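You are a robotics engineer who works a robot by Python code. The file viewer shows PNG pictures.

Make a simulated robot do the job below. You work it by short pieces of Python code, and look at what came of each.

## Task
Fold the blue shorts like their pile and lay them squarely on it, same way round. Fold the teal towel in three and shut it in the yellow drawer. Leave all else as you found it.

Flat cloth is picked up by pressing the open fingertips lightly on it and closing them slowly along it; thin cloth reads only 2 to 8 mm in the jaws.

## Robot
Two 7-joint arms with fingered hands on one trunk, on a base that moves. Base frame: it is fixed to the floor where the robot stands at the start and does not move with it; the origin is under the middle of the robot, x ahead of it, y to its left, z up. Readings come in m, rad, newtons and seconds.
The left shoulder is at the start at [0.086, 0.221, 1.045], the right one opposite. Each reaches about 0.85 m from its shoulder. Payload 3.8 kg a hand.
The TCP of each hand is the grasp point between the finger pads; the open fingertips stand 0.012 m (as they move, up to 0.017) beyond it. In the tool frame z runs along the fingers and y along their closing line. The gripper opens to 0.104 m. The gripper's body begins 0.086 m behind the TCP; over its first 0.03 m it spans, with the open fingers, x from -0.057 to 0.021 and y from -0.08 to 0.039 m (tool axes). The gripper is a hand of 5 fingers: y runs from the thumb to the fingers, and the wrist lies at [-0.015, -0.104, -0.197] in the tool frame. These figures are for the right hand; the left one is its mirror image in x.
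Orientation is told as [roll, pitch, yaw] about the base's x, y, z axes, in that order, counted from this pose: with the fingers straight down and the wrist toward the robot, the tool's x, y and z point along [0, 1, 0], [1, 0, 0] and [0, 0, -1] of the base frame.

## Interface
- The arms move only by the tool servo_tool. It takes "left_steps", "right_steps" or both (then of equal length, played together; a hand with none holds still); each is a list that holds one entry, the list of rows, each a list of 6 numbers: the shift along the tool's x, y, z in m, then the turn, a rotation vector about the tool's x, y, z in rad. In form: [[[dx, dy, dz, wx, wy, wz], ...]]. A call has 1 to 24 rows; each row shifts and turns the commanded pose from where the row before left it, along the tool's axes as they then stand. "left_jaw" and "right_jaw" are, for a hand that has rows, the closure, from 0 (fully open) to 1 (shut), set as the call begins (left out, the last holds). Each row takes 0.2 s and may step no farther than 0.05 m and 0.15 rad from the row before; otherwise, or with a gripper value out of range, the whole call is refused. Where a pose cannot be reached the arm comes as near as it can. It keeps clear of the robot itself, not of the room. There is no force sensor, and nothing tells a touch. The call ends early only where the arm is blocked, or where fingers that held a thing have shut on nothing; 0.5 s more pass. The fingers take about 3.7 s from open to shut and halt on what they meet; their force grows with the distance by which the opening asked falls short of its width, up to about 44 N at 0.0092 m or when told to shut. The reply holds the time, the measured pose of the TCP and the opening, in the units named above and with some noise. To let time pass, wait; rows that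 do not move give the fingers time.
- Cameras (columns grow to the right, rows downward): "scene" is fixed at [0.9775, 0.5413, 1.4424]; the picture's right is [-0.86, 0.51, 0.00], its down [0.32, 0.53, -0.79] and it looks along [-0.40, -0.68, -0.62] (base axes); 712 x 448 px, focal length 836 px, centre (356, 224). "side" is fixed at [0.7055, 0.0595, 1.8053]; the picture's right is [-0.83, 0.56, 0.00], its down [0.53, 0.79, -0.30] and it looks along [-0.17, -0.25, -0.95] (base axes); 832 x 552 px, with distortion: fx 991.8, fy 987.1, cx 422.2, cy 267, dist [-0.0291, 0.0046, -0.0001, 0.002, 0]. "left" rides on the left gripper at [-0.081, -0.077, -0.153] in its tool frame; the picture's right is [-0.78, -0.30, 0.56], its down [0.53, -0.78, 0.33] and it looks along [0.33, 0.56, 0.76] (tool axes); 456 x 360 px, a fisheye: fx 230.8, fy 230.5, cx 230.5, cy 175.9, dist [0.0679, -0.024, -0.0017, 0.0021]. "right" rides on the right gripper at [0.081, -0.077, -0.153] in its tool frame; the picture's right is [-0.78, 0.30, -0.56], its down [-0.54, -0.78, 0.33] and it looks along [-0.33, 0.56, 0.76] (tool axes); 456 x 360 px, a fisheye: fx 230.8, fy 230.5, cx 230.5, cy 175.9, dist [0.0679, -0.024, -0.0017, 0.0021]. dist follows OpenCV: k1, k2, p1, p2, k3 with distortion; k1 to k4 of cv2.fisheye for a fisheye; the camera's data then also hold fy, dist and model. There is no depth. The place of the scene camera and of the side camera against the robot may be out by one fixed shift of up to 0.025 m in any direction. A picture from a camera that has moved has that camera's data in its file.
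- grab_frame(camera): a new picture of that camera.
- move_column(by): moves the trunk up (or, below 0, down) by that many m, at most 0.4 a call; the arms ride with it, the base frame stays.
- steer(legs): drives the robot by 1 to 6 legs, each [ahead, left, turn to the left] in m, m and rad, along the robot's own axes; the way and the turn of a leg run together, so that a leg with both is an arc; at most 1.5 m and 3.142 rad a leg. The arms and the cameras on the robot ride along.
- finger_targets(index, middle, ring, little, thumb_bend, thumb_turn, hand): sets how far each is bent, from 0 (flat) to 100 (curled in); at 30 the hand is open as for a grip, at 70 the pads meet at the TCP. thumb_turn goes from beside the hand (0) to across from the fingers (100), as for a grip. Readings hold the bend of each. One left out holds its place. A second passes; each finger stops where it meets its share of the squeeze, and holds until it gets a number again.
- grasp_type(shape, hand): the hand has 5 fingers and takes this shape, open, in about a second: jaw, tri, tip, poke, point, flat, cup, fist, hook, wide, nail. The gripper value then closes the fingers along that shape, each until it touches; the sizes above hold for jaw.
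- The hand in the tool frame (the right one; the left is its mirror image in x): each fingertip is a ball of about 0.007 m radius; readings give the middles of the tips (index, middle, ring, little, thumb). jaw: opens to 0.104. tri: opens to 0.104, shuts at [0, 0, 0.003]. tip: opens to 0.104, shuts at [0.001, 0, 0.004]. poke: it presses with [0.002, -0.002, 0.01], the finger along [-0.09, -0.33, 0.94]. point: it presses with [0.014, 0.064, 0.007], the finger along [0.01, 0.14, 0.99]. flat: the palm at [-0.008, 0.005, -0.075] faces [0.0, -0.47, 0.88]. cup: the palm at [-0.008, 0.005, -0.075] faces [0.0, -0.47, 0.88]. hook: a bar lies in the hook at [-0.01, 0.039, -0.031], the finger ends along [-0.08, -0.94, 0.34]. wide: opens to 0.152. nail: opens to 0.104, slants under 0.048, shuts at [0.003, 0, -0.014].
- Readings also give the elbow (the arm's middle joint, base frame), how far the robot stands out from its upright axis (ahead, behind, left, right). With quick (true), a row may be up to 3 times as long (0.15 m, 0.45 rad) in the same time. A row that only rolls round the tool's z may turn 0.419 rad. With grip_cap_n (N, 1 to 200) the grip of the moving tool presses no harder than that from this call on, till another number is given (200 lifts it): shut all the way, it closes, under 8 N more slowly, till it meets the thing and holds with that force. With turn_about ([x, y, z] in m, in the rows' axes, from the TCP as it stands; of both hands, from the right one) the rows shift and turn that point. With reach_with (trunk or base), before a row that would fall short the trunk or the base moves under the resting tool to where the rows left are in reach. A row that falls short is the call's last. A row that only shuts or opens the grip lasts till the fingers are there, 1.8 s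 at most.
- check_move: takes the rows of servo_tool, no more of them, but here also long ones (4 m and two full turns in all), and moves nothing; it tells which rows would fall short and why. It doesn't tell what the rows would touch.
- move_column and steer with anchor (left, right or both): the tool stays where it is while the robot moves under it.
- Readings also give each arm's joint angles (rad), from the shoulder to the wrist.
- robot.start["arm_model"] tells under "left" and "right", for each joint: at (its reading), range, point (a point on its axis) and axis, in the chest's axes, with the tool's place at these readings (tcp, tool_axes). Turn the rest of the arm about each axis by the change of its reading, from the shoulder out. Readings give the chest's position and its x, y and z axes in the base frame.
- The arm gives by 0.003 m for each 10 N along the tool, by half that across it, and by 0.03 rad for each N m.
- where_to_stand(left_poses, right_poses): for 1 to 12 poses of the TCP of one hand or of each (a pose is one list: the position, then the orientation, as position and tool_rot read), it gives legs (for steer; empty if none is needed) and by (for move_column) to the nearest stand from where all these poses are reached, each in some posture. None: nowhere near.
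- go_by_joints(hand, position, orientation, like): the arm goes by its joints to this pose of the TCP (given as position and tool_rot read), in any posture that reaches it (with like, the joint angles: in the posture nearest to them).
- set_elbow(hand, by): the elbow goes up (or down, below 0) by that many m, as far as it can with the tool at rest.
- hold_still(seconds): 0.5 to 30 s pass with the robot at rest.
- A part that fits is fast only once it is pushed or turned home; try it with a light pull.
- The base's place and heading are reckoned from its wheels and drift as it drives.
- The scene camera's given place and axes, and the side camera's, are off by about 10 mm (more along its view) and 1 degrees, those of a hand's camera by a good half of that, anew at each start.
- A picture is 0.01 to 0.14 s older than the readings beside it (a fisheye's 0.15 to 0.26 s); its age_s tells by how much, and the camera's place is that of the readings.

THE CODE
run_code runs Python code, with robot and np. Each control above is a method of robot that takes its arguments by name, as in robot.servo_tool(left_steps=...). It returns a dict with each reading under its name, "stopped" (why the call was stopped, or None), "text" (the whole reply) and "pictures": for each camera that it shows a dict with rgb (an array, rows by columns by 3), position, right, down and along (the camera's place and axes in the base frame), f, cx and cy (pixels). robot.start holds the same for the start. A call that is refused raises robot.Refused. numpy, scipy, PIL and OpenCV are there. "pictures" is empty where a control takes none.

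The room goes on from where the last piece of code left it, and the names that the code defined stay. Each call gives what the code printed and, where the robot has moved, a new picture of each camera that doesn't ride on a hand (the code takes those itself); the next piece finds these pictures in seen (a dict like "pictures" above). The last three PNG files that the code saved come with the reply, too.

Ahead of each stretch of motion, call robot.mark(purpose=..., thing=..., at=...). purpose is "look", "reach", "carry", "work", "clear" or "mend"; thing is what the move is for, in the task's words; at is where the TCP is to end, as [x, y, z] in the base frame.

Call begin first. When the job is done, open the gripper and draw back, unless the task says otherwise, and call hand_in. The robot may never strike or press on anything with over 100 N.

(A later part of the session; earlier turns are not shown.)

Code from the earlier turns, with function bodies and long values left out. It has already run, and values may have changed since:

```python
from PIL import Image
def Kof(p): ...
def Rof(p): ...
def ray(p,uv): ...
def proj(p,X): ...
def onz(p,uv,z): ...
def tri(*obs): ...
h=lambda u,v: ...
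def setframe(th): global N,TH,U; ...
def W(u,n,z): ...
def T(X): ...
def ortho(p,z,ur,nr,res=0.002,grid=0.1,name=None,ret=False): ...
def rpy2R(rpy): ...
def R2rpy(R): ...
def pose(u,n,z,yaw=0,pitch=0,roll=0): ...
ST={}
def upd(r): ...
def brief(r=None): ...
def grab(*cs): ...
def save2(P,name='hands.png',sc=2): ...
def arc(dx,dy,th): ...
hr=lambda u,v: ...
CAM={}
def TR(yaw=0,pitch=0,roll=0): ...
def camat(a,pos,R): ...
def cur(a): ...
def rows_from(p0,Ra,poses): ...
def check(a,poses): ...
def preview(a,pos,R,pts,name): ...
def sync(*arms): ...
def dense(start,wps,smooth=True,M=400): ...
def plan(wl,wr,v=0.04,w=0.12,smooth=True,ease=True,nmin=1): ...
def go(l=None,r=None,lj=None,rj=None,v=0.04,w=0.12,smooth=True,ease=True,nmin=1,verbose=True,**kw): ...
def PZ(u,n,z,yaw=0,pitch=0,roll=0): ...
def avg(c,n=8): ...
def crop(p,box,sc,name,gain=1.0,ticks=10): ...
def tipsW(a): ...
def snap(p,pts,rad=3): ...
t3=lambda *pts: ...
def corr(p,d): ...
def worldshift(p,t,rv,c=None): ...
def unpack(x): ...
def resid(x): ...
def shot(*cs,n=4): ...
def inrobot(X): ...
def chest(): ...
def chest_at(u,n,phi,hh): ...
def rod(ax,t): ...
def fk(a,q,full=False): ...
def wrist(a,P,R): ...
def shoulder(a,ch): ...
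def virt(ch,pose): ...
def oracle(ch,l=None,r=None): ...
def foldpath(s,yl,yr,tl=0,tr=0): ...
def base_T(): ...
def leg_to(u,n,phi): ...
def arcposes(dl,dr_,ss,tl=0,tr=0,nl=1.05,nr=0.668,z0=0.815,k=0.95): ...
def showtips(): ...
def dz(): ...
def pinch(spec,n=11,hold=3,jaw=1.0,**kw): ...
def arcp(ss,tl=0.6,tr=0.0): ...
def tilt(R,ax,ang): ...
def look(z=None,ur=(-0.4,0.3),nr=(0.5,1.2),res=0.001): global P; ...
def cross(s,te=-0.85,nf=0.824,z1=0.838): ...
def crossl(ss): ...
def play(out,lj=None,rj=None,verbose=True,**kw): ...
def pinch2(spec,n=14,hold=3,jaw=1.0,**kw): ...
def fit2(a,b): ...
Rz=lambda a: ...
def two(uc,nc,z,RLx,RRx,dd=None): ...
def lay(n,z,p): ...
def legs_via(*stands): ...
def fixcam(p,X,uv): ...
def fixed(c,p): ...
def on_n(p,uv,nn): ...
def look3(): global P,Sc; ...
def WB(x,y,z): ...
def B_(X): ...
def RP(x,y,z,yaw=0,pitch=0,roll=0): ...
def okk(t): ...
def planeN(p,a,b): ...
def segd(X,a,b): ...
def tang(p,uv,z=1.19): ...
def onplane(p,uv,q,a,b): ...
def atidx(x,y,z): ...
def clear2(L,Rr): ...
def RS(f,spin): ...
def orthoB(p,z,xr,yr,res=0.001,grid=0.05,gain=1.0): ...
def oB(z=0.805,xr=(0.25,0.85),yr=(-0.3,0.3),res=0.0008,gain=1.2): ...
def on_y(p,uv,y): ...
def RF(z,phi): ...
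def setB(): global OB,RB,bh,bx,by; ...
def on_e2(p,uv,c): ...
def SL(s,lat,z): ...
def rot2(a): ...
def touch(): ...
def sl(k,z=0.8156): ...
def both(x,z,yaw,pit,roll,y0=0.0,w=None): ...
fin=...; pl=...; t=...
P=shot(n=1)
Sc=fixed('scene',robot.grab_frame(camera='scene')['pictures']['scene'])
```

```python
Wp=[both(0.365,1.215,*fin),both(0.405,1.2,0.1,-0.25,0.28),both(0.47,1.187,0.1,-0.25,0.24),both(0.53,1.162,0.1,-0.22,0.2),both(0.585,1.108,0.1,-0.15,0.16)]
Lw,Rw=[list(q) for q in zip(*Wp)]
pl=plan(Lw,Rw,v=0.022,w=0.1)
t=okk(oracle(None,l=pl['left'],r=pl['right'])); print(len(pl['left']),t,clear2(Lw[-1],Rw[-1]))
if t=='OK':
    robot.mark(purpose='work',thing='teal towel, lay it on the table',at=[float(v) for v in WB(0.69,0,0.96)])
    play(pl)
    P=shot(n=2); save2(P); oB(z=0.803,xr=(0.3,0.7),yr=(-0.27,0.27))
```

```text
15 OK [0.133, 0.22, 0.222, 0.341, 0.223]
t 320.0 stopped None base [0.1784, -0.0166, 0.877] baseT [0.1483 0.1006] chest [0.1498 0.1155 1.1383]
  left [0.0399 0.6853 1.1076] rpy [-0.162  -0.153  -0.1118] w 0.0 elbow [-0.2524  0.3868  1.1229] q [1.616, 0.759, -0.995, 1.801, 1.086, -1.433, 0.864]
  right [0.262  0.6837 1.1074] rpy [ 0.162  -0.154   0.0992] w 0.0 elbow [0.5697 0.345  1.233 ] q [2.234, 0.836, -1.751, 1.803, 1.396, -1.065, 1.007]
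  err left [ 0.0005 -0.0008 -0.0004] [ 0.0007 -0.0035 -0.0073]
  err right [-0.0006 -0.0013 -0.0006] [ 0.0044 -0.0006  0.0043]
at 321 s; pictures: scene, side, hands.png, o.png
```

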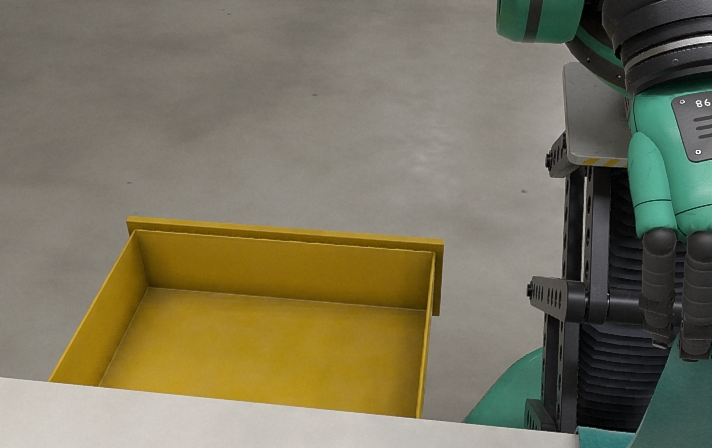

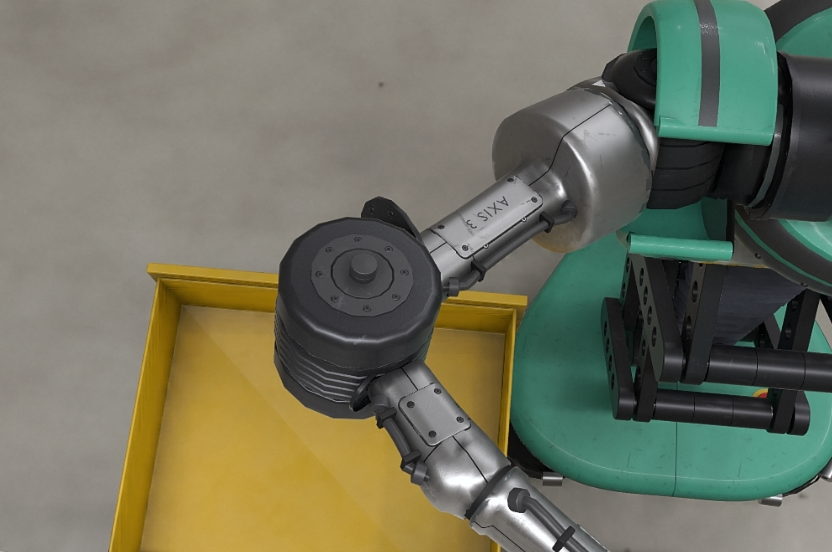

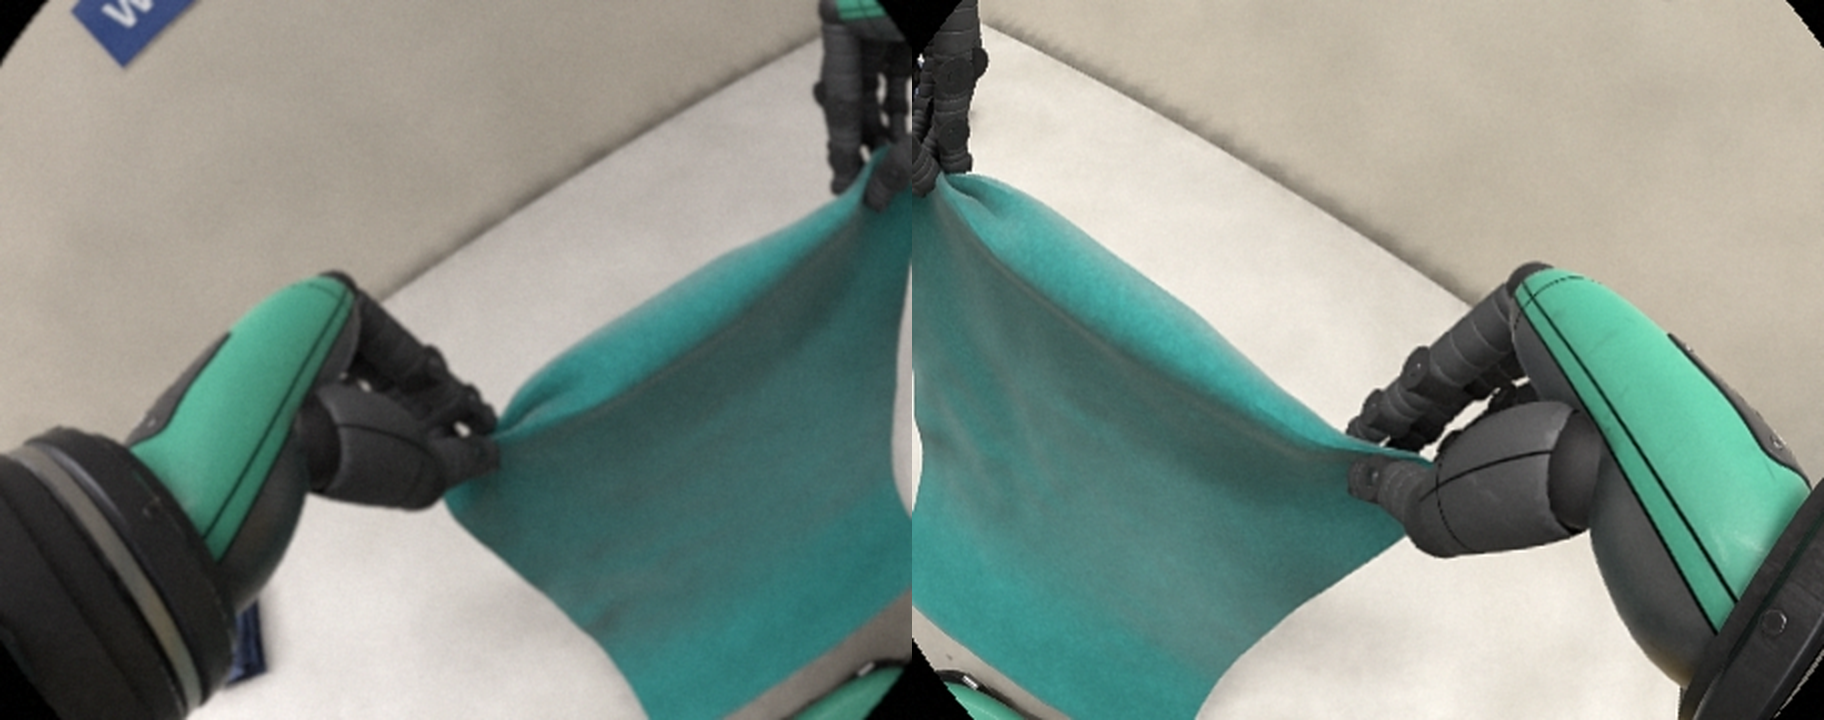

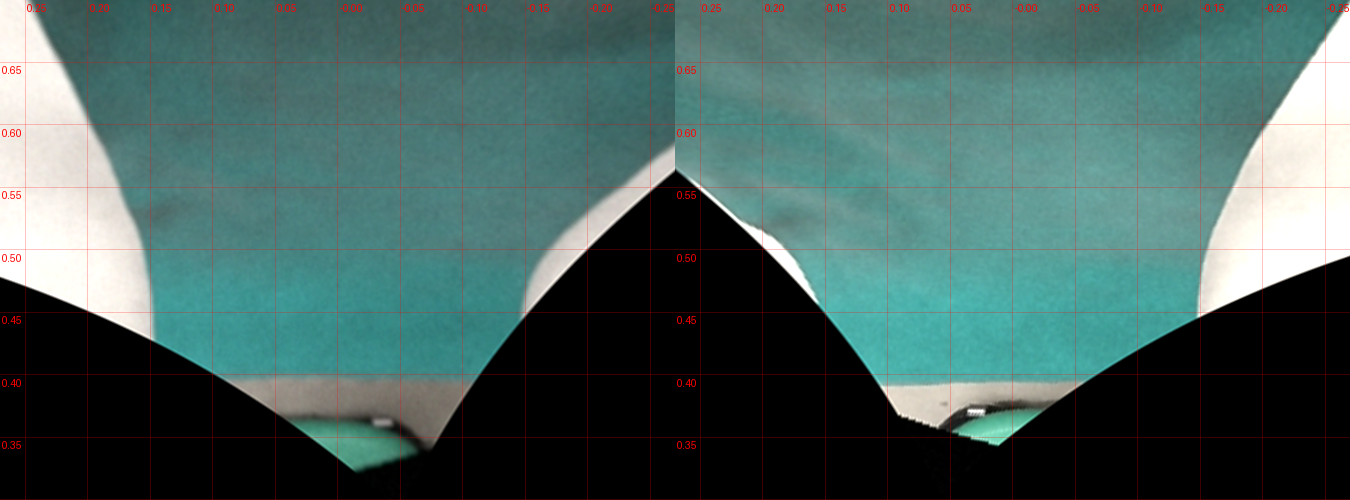

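```python
Scs=[robot.grab_frame(camera='scene')['pictures']['scene'] for i in range(4)]
Sc=fixed('scene',Scs[0]); Sc['rgb']=np.mean([s['rgb'] for s in Scs],0).astype(np.uint8)
crop(Sc,(555,405,665,448),12,'c2.png',gain=1.6,ticks=0)
P=shot(n=6)
Image.fromarray(np.hstack([np.array(crop(P['left'],(340,280,456,360),7,'c1.png',gain=1.6,ticks=0)),np.array(crop(P['right'],(0,280,116,360),7,'c1.png',gain=1.5,ticks=0))])).save('c1.png')
print(T(onz(Sc,[(578,427),(620,430)],0.803)))
Sd=fixed('side',robot.grab_frame(camera='side')['pictures']['side']); print(proj(Sd,W(0.3,0.48,0.79)))
```

```text
[[0.2934 0.5099 0.803 ]
 [0.2548 0.5086 0.803 ]]
[[648.5925 571.8452]]
at 321 s; pictures: c2.png, c1.png
```

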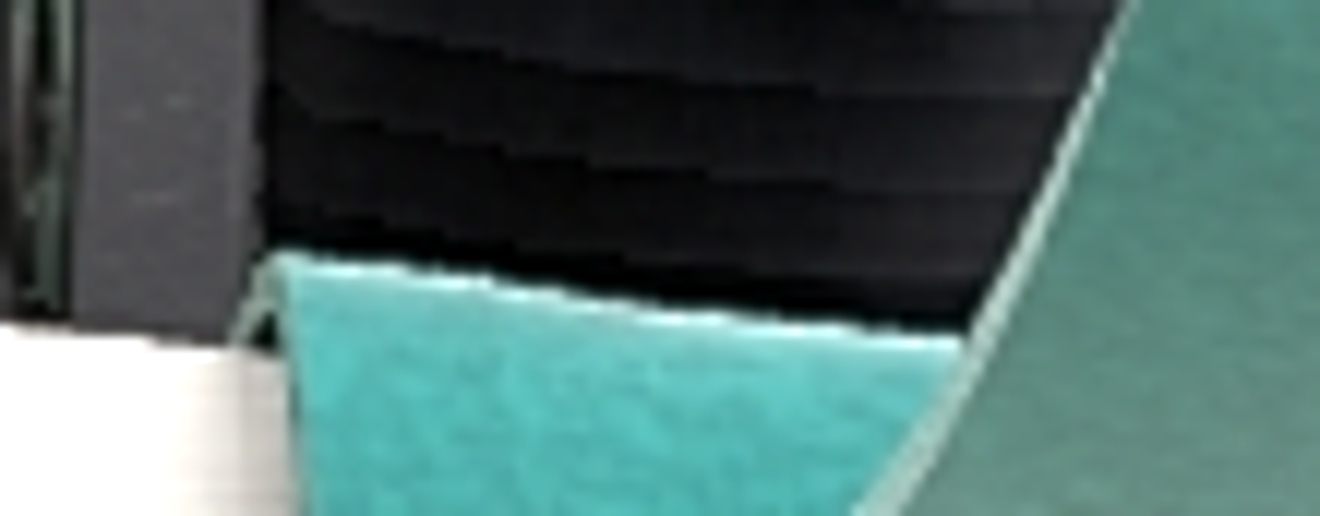

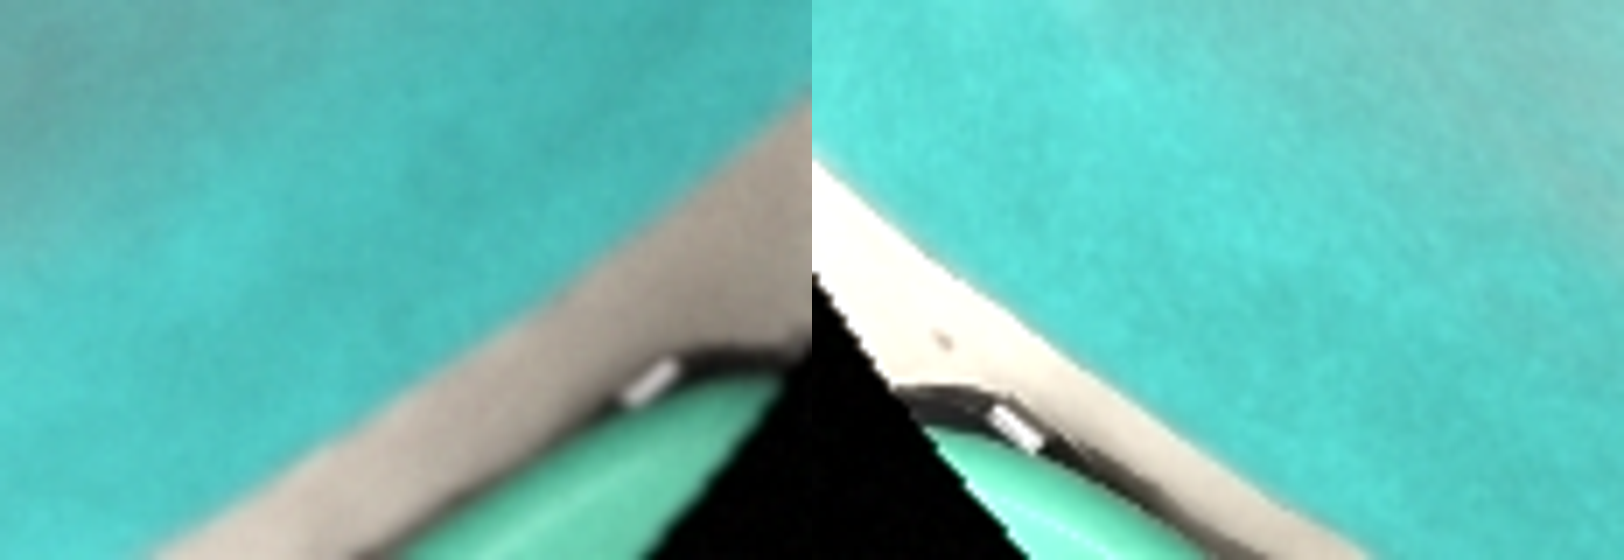

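```python
Wp=[both(0.69,1.105,0.1,-0.1,0.16)]
Lw,Rw=[list(q) for q in zip(*Wp)]
pl=plan(Lw,Rw,v=0.02,w=0.1)
t=okk(oracle(None,l=pl['left'],r=pl['right'])); print(len(pl['left']),t)
if t=='OK':
    play(pl)
    P=shot(n=2); save2(P); oB(z=0.803,xr=(0.35,0.75),yr=(-0.27,0.27))
```

```text
7 OK
t 322.6 stopped None base [0.1784, -0.0166, 0.877] baseT [0.1483 0.1006] chest [0.1501 0.1158 1.1375]
  left [0.0409 0.7899 1.105 ] rpy [-0.162  -0.104  -0.1088] w 0.0 elbow [-0.1854  0.4265  1.1421] q [1.714, 0.496, -1.056, 1.236, 1.093, -1.326, 0.599]
  right [0.2625 0.7887 1.1043] rpy [ 0.162  -0.105   0.0992] w 0.0 elbow [0.5004 0.3992 1.226 ] q [2.114, 0.55, -1.726, 1.232, 1.55, -1.021, 0.688]
  err left [ 0.001  -0.0012  0.    ] [ 0.0014 -0.0042 -0.0042]
  err right [-0.0006 -0.0013 -0.0007] [ 0.0053 -0.0011  0.0042]
at 324 s; pictures: scene, side, hands.png, o.png
```

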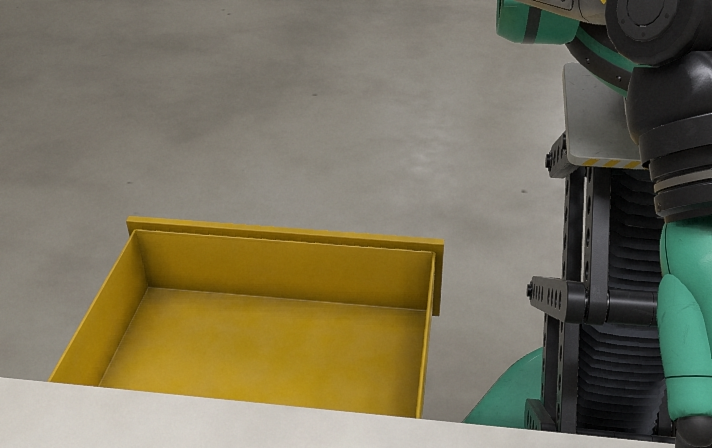

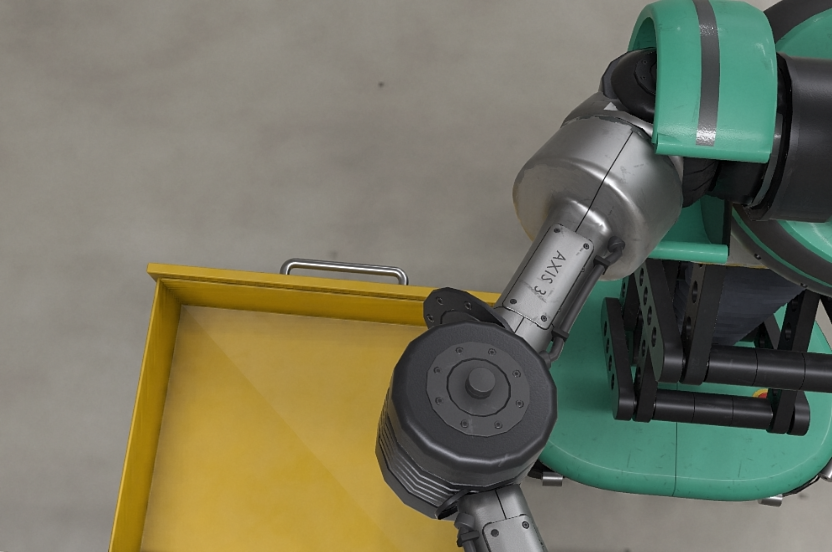

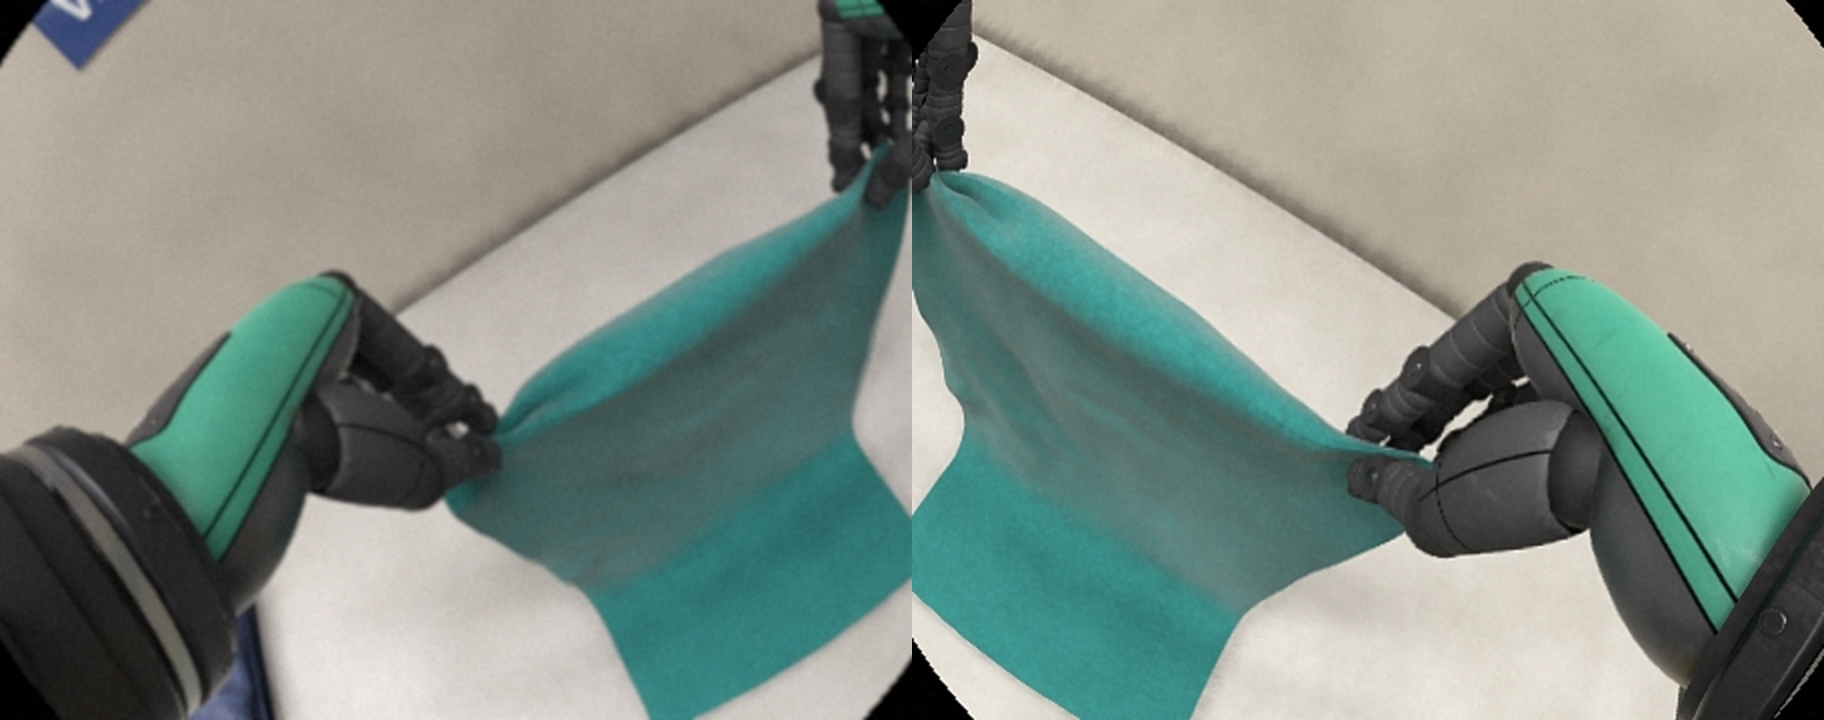

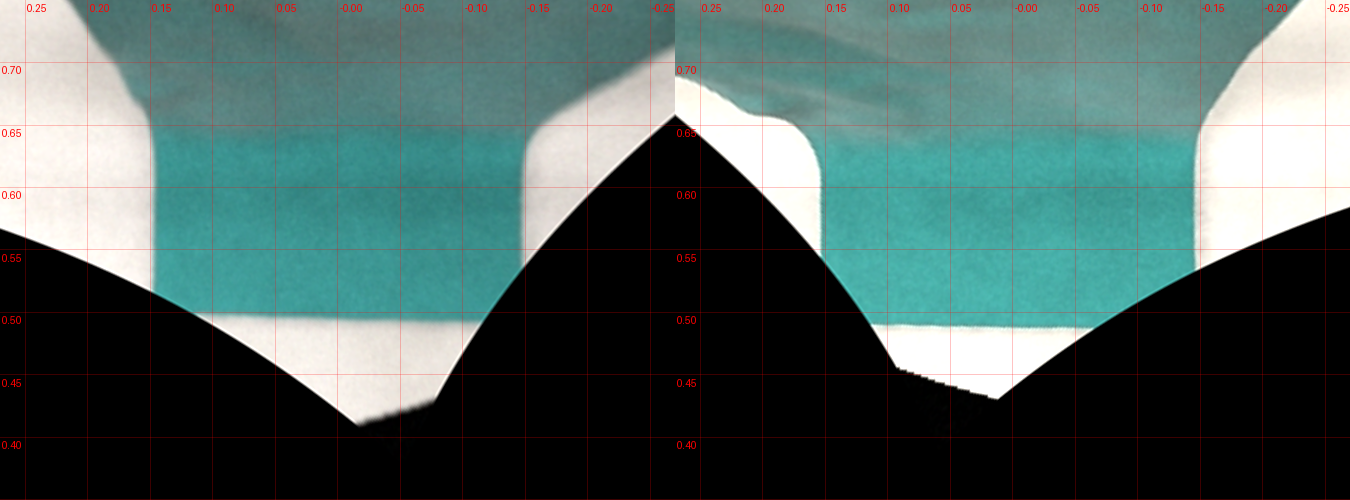

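```python
Wp=[both(0.74,1.027,0.1,-0.35,0.16),both(0.80,0.963,0.1,-0.55,0.16),both(0.817,0.94,0.1,-0.62,0.16),both(0.765,0.903,0.1,-0.7,0.16),both(0.725,0.864,0.1,-0.75,0.16),both(0.688,0.833,0.1,-0.8,0.16)]
Lw,Rw=[list(q) for q in zip(*Wp)]
pl=plan(Lw,Rw,v=0.022,w=0.1)
t=okk(oracle(None,l=pl['left'],r=pl['right'])); print(len(pl['left']),t,clear2(Lw[-1],Rw[-1]),B_(Lw[-1][0]+Lw[-1][1]@CAM['left'][0]),B_(wrist('left',*Lw[-1])))
if t=='OK':
    robot.mark(purpose='work',thing='teal towel, fold the first third over',at=[float(v) for v in WB(0.688,0,0.833)])
    play(pl)
    P=shot(n=3); save2(P); oB(z=0.81,xr=(0.45,0.9),yr=(-0.27,0.27))
```

```text
19 OK [0.147, 0.231, 0.234, 0.357, 0.223] [0.5122 0.0727 0.8914] [0.4834 0.1786 0.8922]
t 328.6 stopped None base [0.1784, -0.0166, 0.877] baseT [0.1483 0.1006] chest [0.1499 0.1159 1.1377]
  left [0.0406 0.789  0.8334] rpy [-0.157  -0.801  -0.1068] w 0.0 elbow [-0.1846  0.295   0.899 ] q [0.604, 0.463, -0.649, 1.515, -0.449, -0.358, 1.189]
  right [0.2624 0.7868 0.833 ] rpy [ 0.162  -0.801   0.0922] w 0.0 elbow [0.5356 0.3377 0.973 ] q [0.981, 0.684, -1.239, 1.515, -0.654, -0.56, 1.874]
  err left [ 0.0008 -0.      0.0004] [0.0022 0.0007 0.0002]
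  err right [-0.0007 -0.0012 -0.    ] [ 0.0016  0.0006 -0.0016]
at 329 s; pictures: scene, side, hands.png, o.png
```

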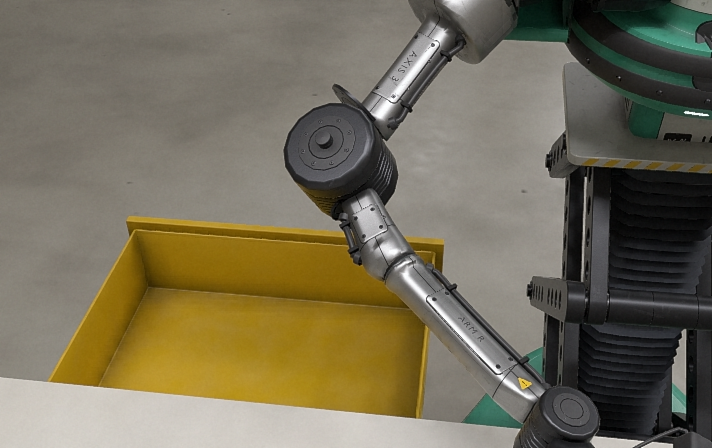

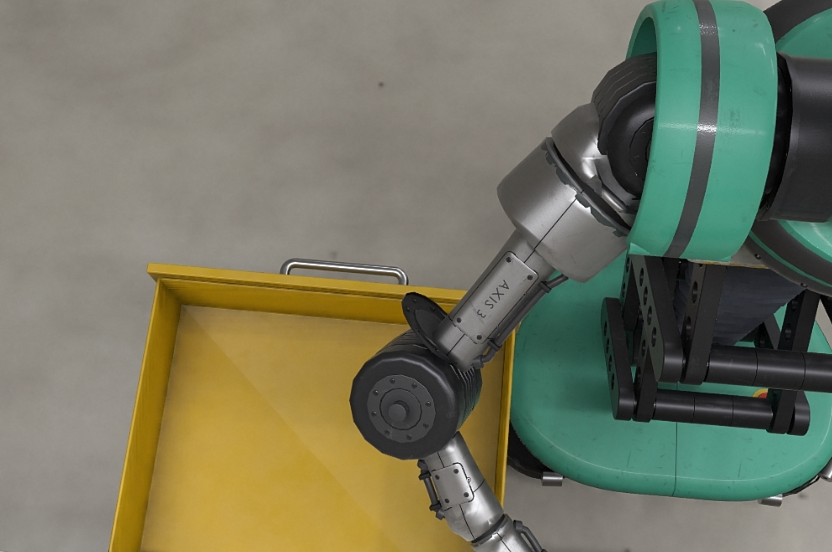

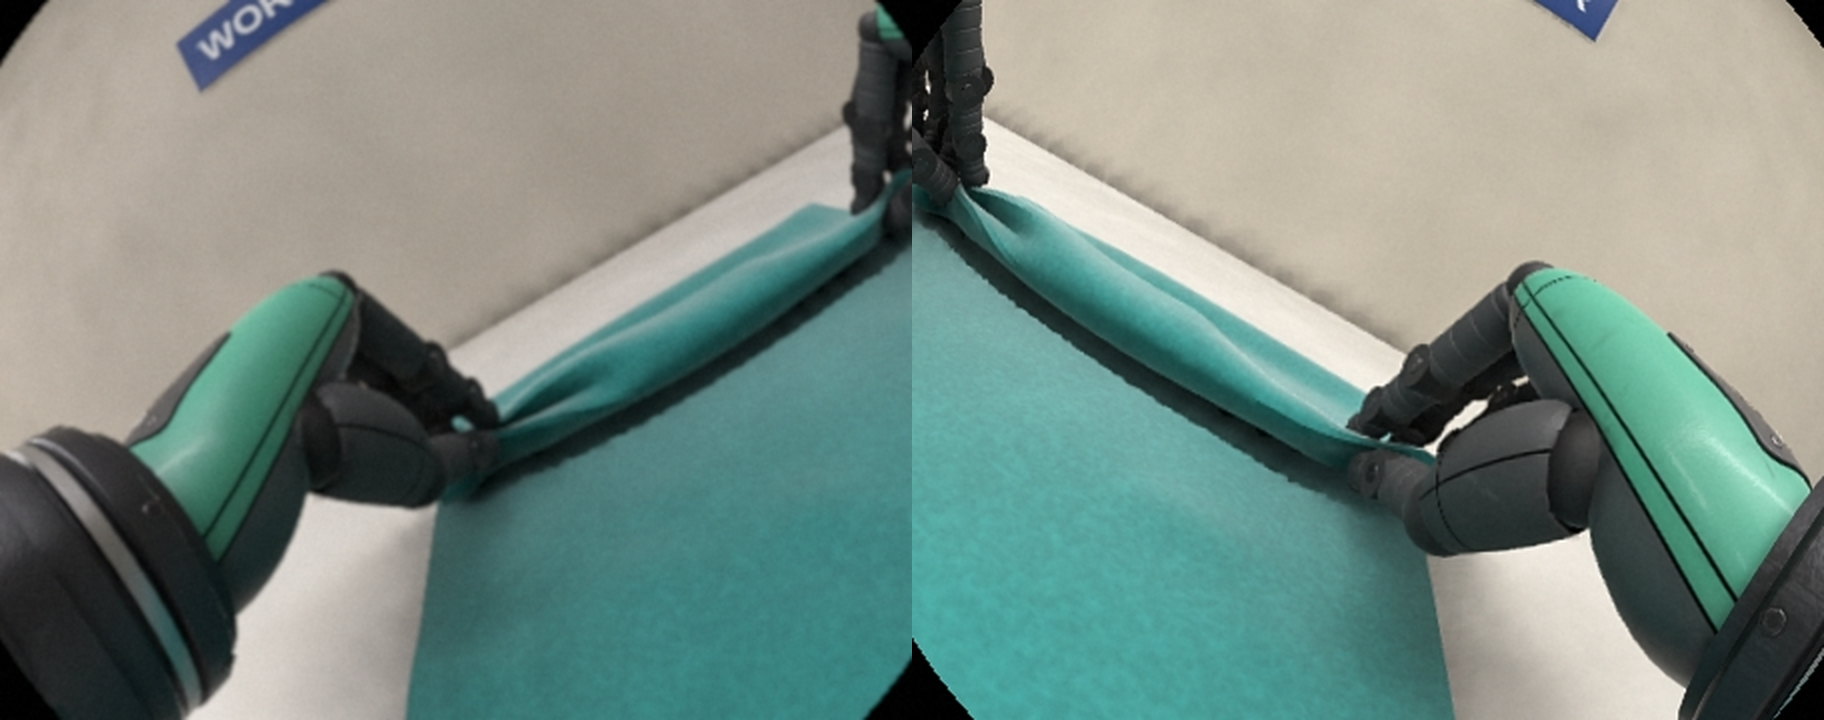

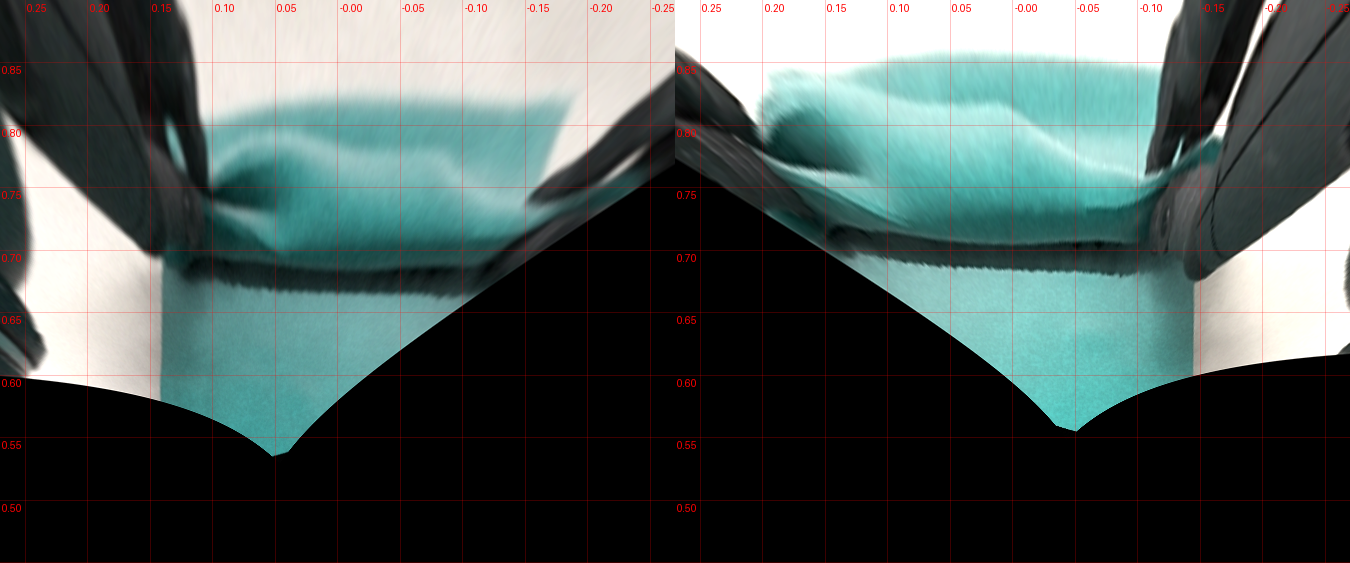

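```python
for y in(-0.142,-0.147,-0.152): print(on_y(P['left'],h(810,205),y))
print(B_(P['left']['position']),B_(P['right']['position']))
print('side edge',B_(onz(P['left'],h(420,620),0.804)[0]),B_(onz(P['right'],hr(1440,650),0.808)[0]))
Image.fromarray(np.vstack([np.array(crop(P['left'],(210,80,456,260),6,'c1.png',gain=1.6,ticks=0)),np.array(crop(P['right'],(0,80,246,260),6,'c1.png',gain=1.4,ticks=0))])).resize((1107,1620)).save('c1.png')
```

```text
[ 0.7673 -0.142   0.8229]
[ 0.7734 -0.147   0.8212]
[ 0.7794 -0.152   0.8195]
[0.5059 0.0735 0.8961] [ 0.527  -0.0712  0.8934]
side edge [0.6249 0.146  0.804 ] [ 0.6265 -0.1451  0.808 ]
at 329 s; pictures: c1.png
```

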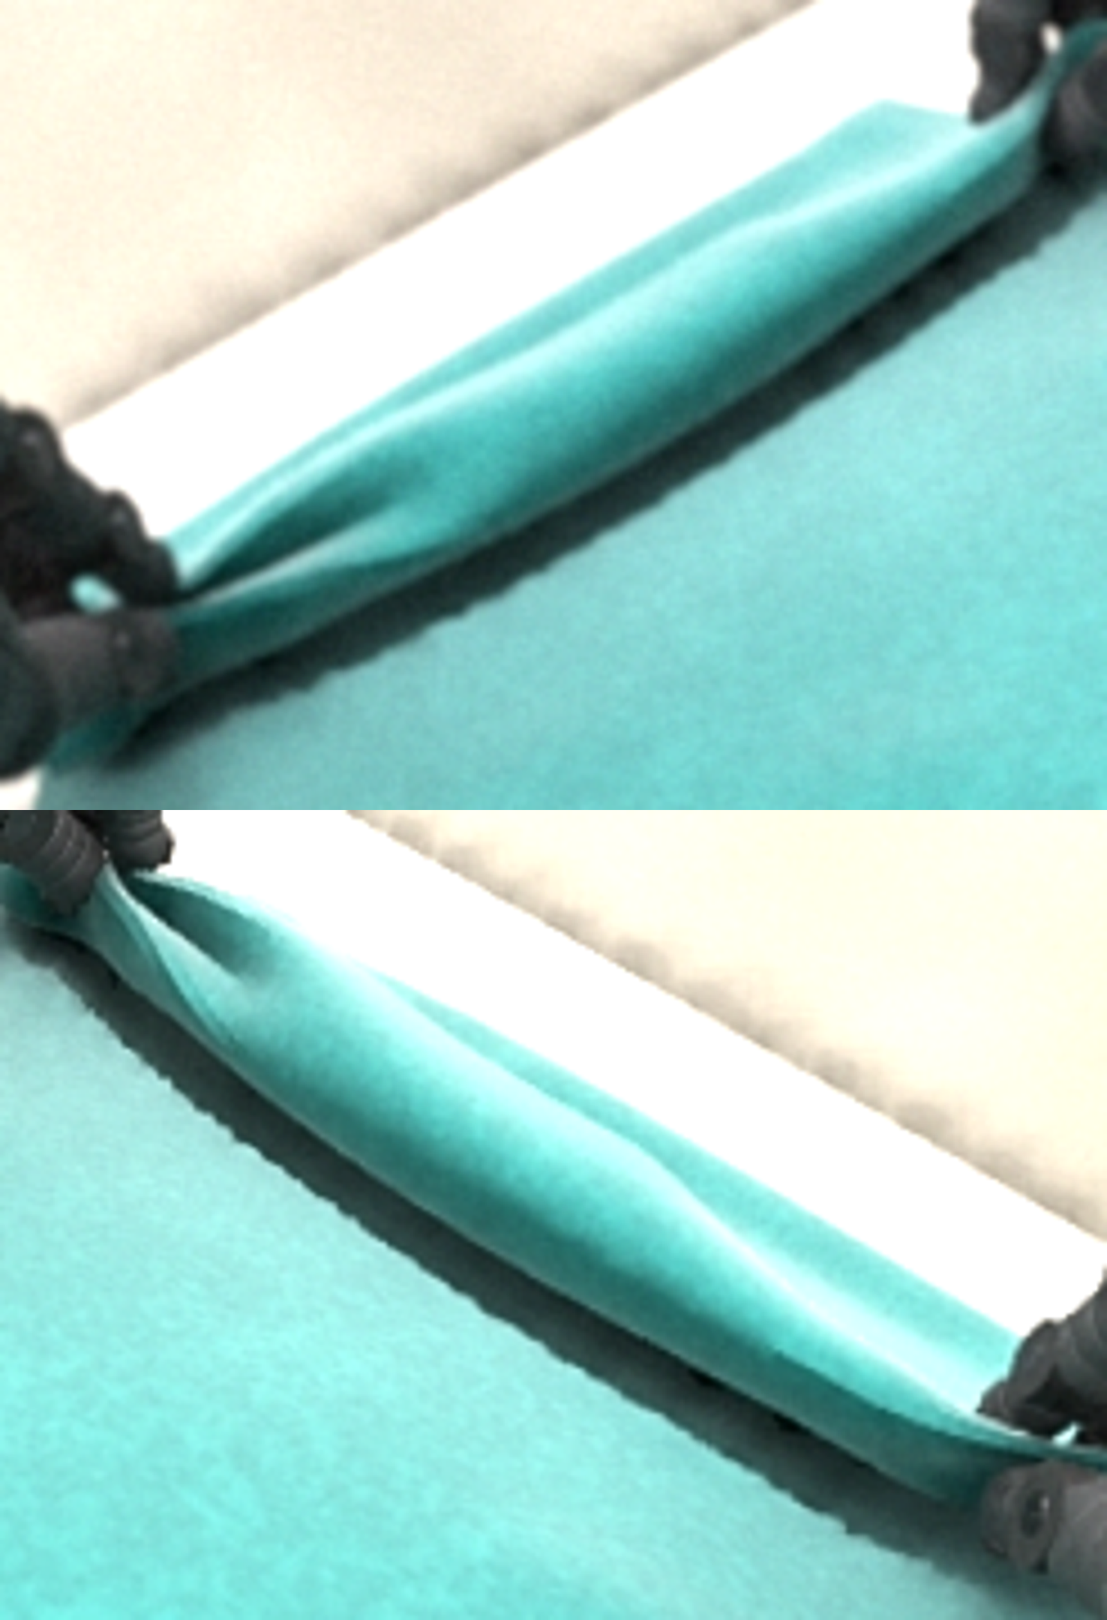

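```python
look3()
Sd=fixed('side',robot.grab_frame(camera='side')['pictures']['side'])
Image.fromarray(Sc['rgb']).resize((1424,896),Image.LANCZOS).save('sc.png')
Image.fromarray(Sd['rgb']).resize((1248,828),Image.LANCZOS).save('sd.png')
brief()
for a in ('left','right'): print(a,B_(cur(a)[0]),B_(tipsW(a)).tolist(),ST[a+'_fingertips'])
```

```text
t 328.6 stopped None base [0.1784, -0.0166, 0.877] baseT [0.1483 0.1006] chest [0.1499 0.1159 1.1377]
  left [0.0406 0.789  0.8334] rpy [-0.157  -0.801  -0.1068] w 0.0 elbow [-0.1846  0.295   0.899 ] q [0.604, 0.463, -0.649, 1.515, -0.449, -0.358, 1.189]
  right [0.2624 0.7868 0.833 ] rpy [ 0.162  -0.801   0.0922] w 0.0 elbow [0.5356 0.3377 0.973 ] q [0.981, 0.684, -1.239, 1.515, -0.654, -0.56, 1.874]
left [0.688  0.1108 0.8334] [[0.6939, 0.1003, 0.8365], [0.6927, 0.1201, 0.83], [0.6941, 0.1387, 0.8303], [0.6899, 0.1558, 0.8383], [0.6849, 0.1071, 0.8256]] [[-0.0093, 0.0071, 0.0044], [0.0104, 0.0002, 0.0035], [0.0287, 0.0001, 0.0], [0.0435, 0.0017, -0.0123], [-0.0034, -0.0074, 0.0041]]
right [ 0.6868 -0.111   0.833 ] [[0.6935, -0.1029, 0.8348], [0.6962, -0.1204, 0.8315], [0.6926, -0.1374, 0.8303], [0.6886, -0.1553, 0.8379], [0.6827, -0.1112, 0.8263]] [[0.0066, 0.0065, 0.0052], [-0.0113, 0.0048, 0.0053], [-0.0272, 0.0003, -0.0002], [-0.0429, 0.0018, -0.0123], [-0.0001, -0.0077, 0.0017]]
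at 329 s; pictures: hands.png, sc.png, sd.png
```

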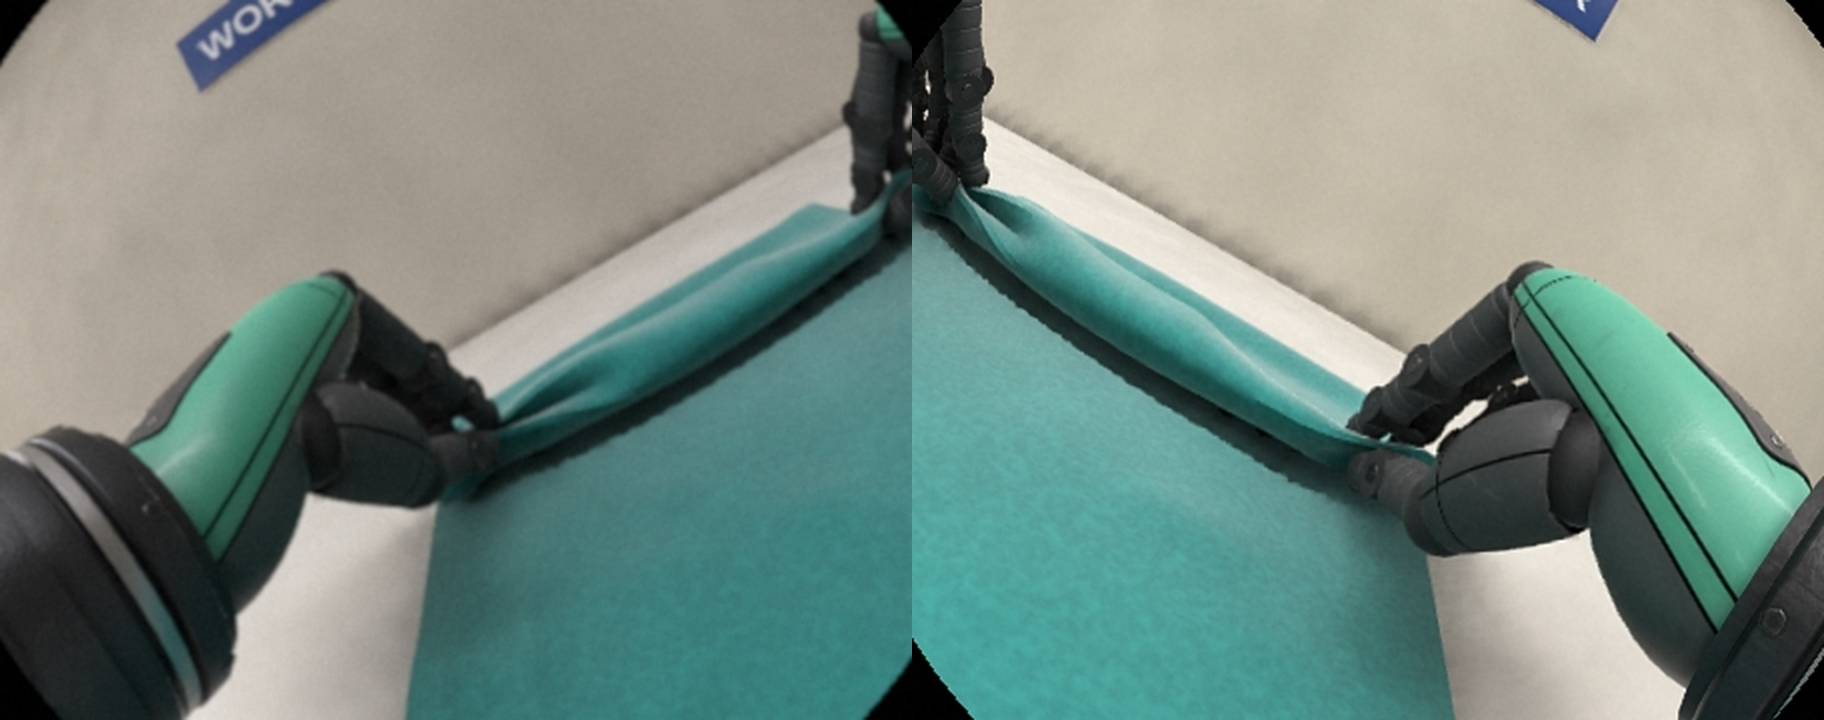

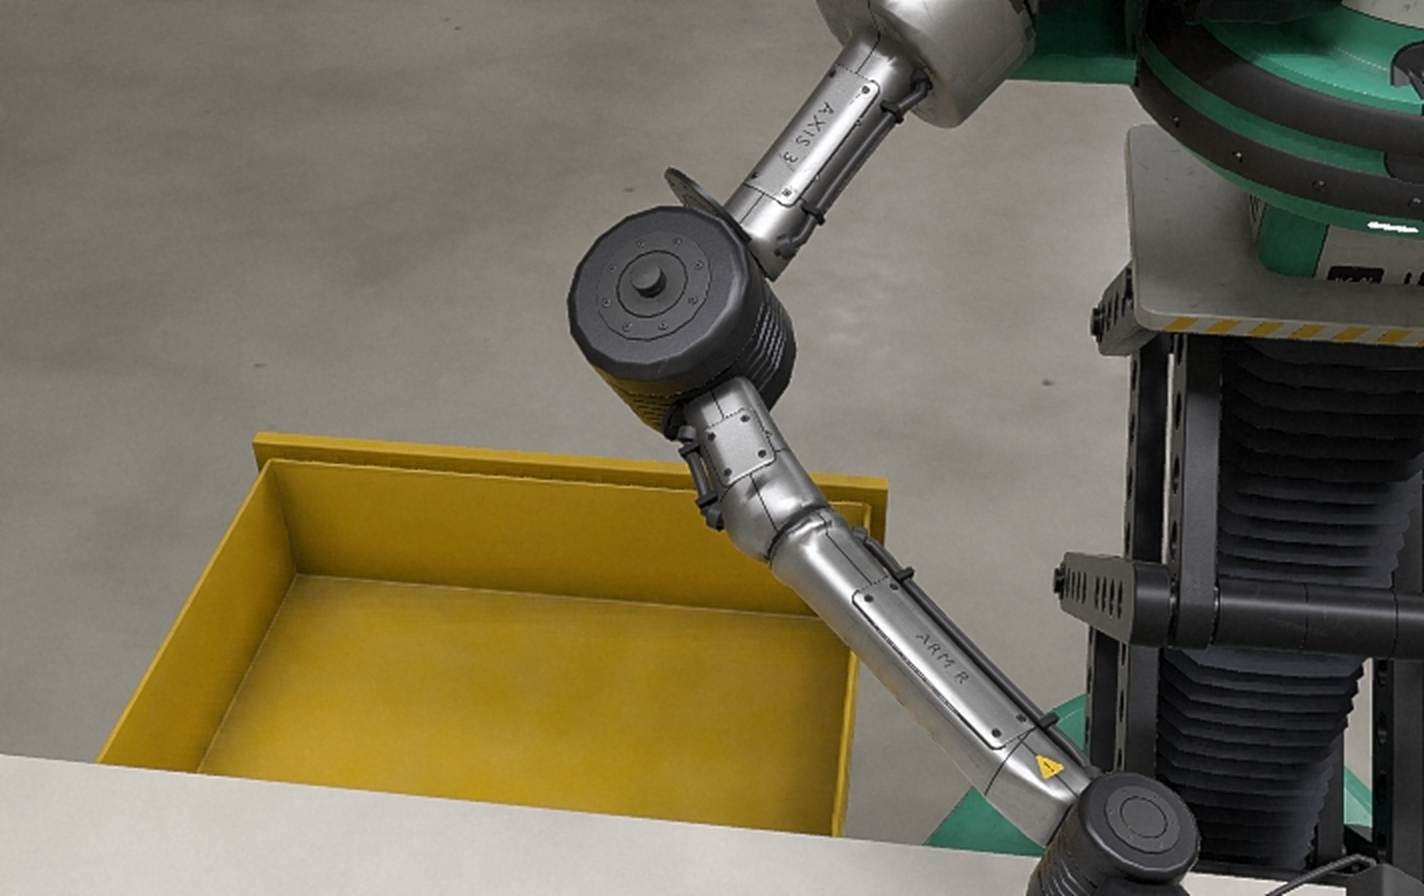

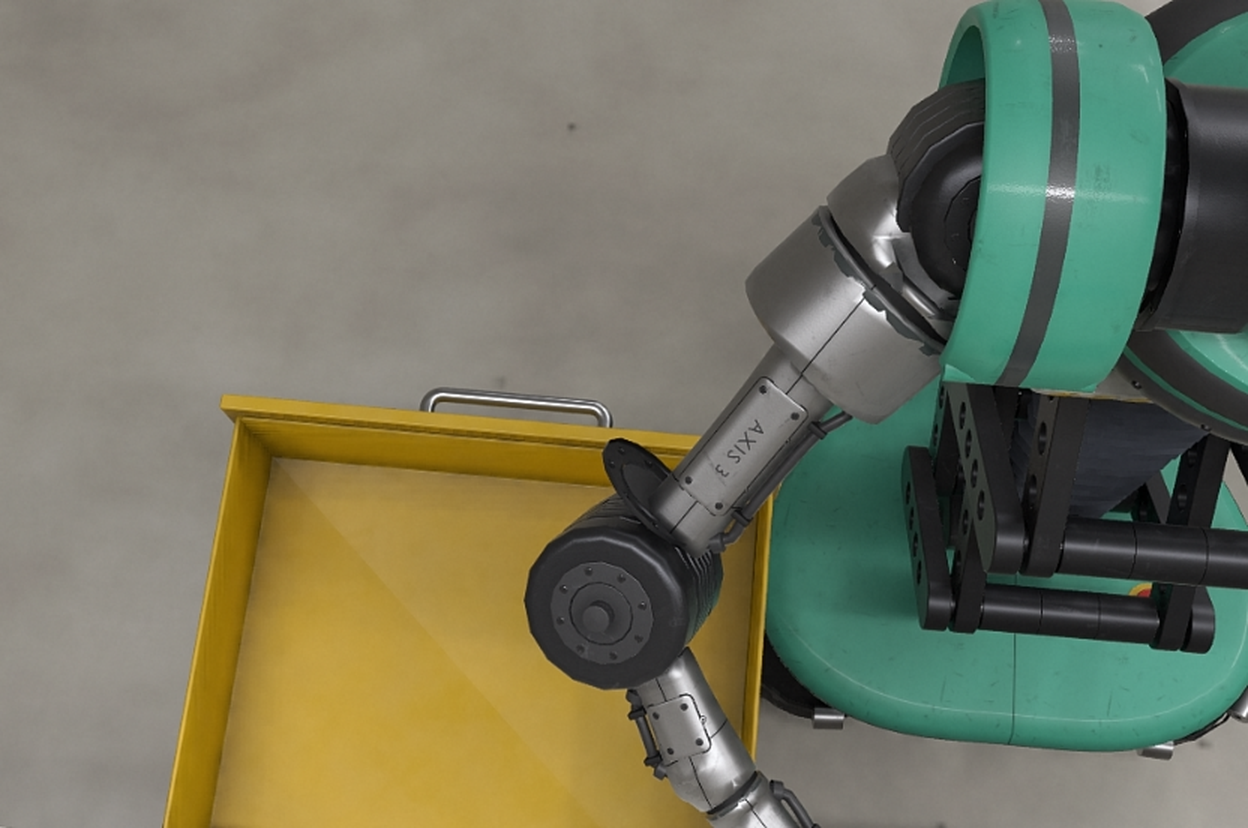

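```python
P=shot(n=6)
crop(P['left'],(190,80,456,270),6,'a.png',1.25,20)
crop(P['right'],(0,70,280,260),6,'b.png',1.25,20)
```

```text
at 329 s; pictures: a.png, b.png
```

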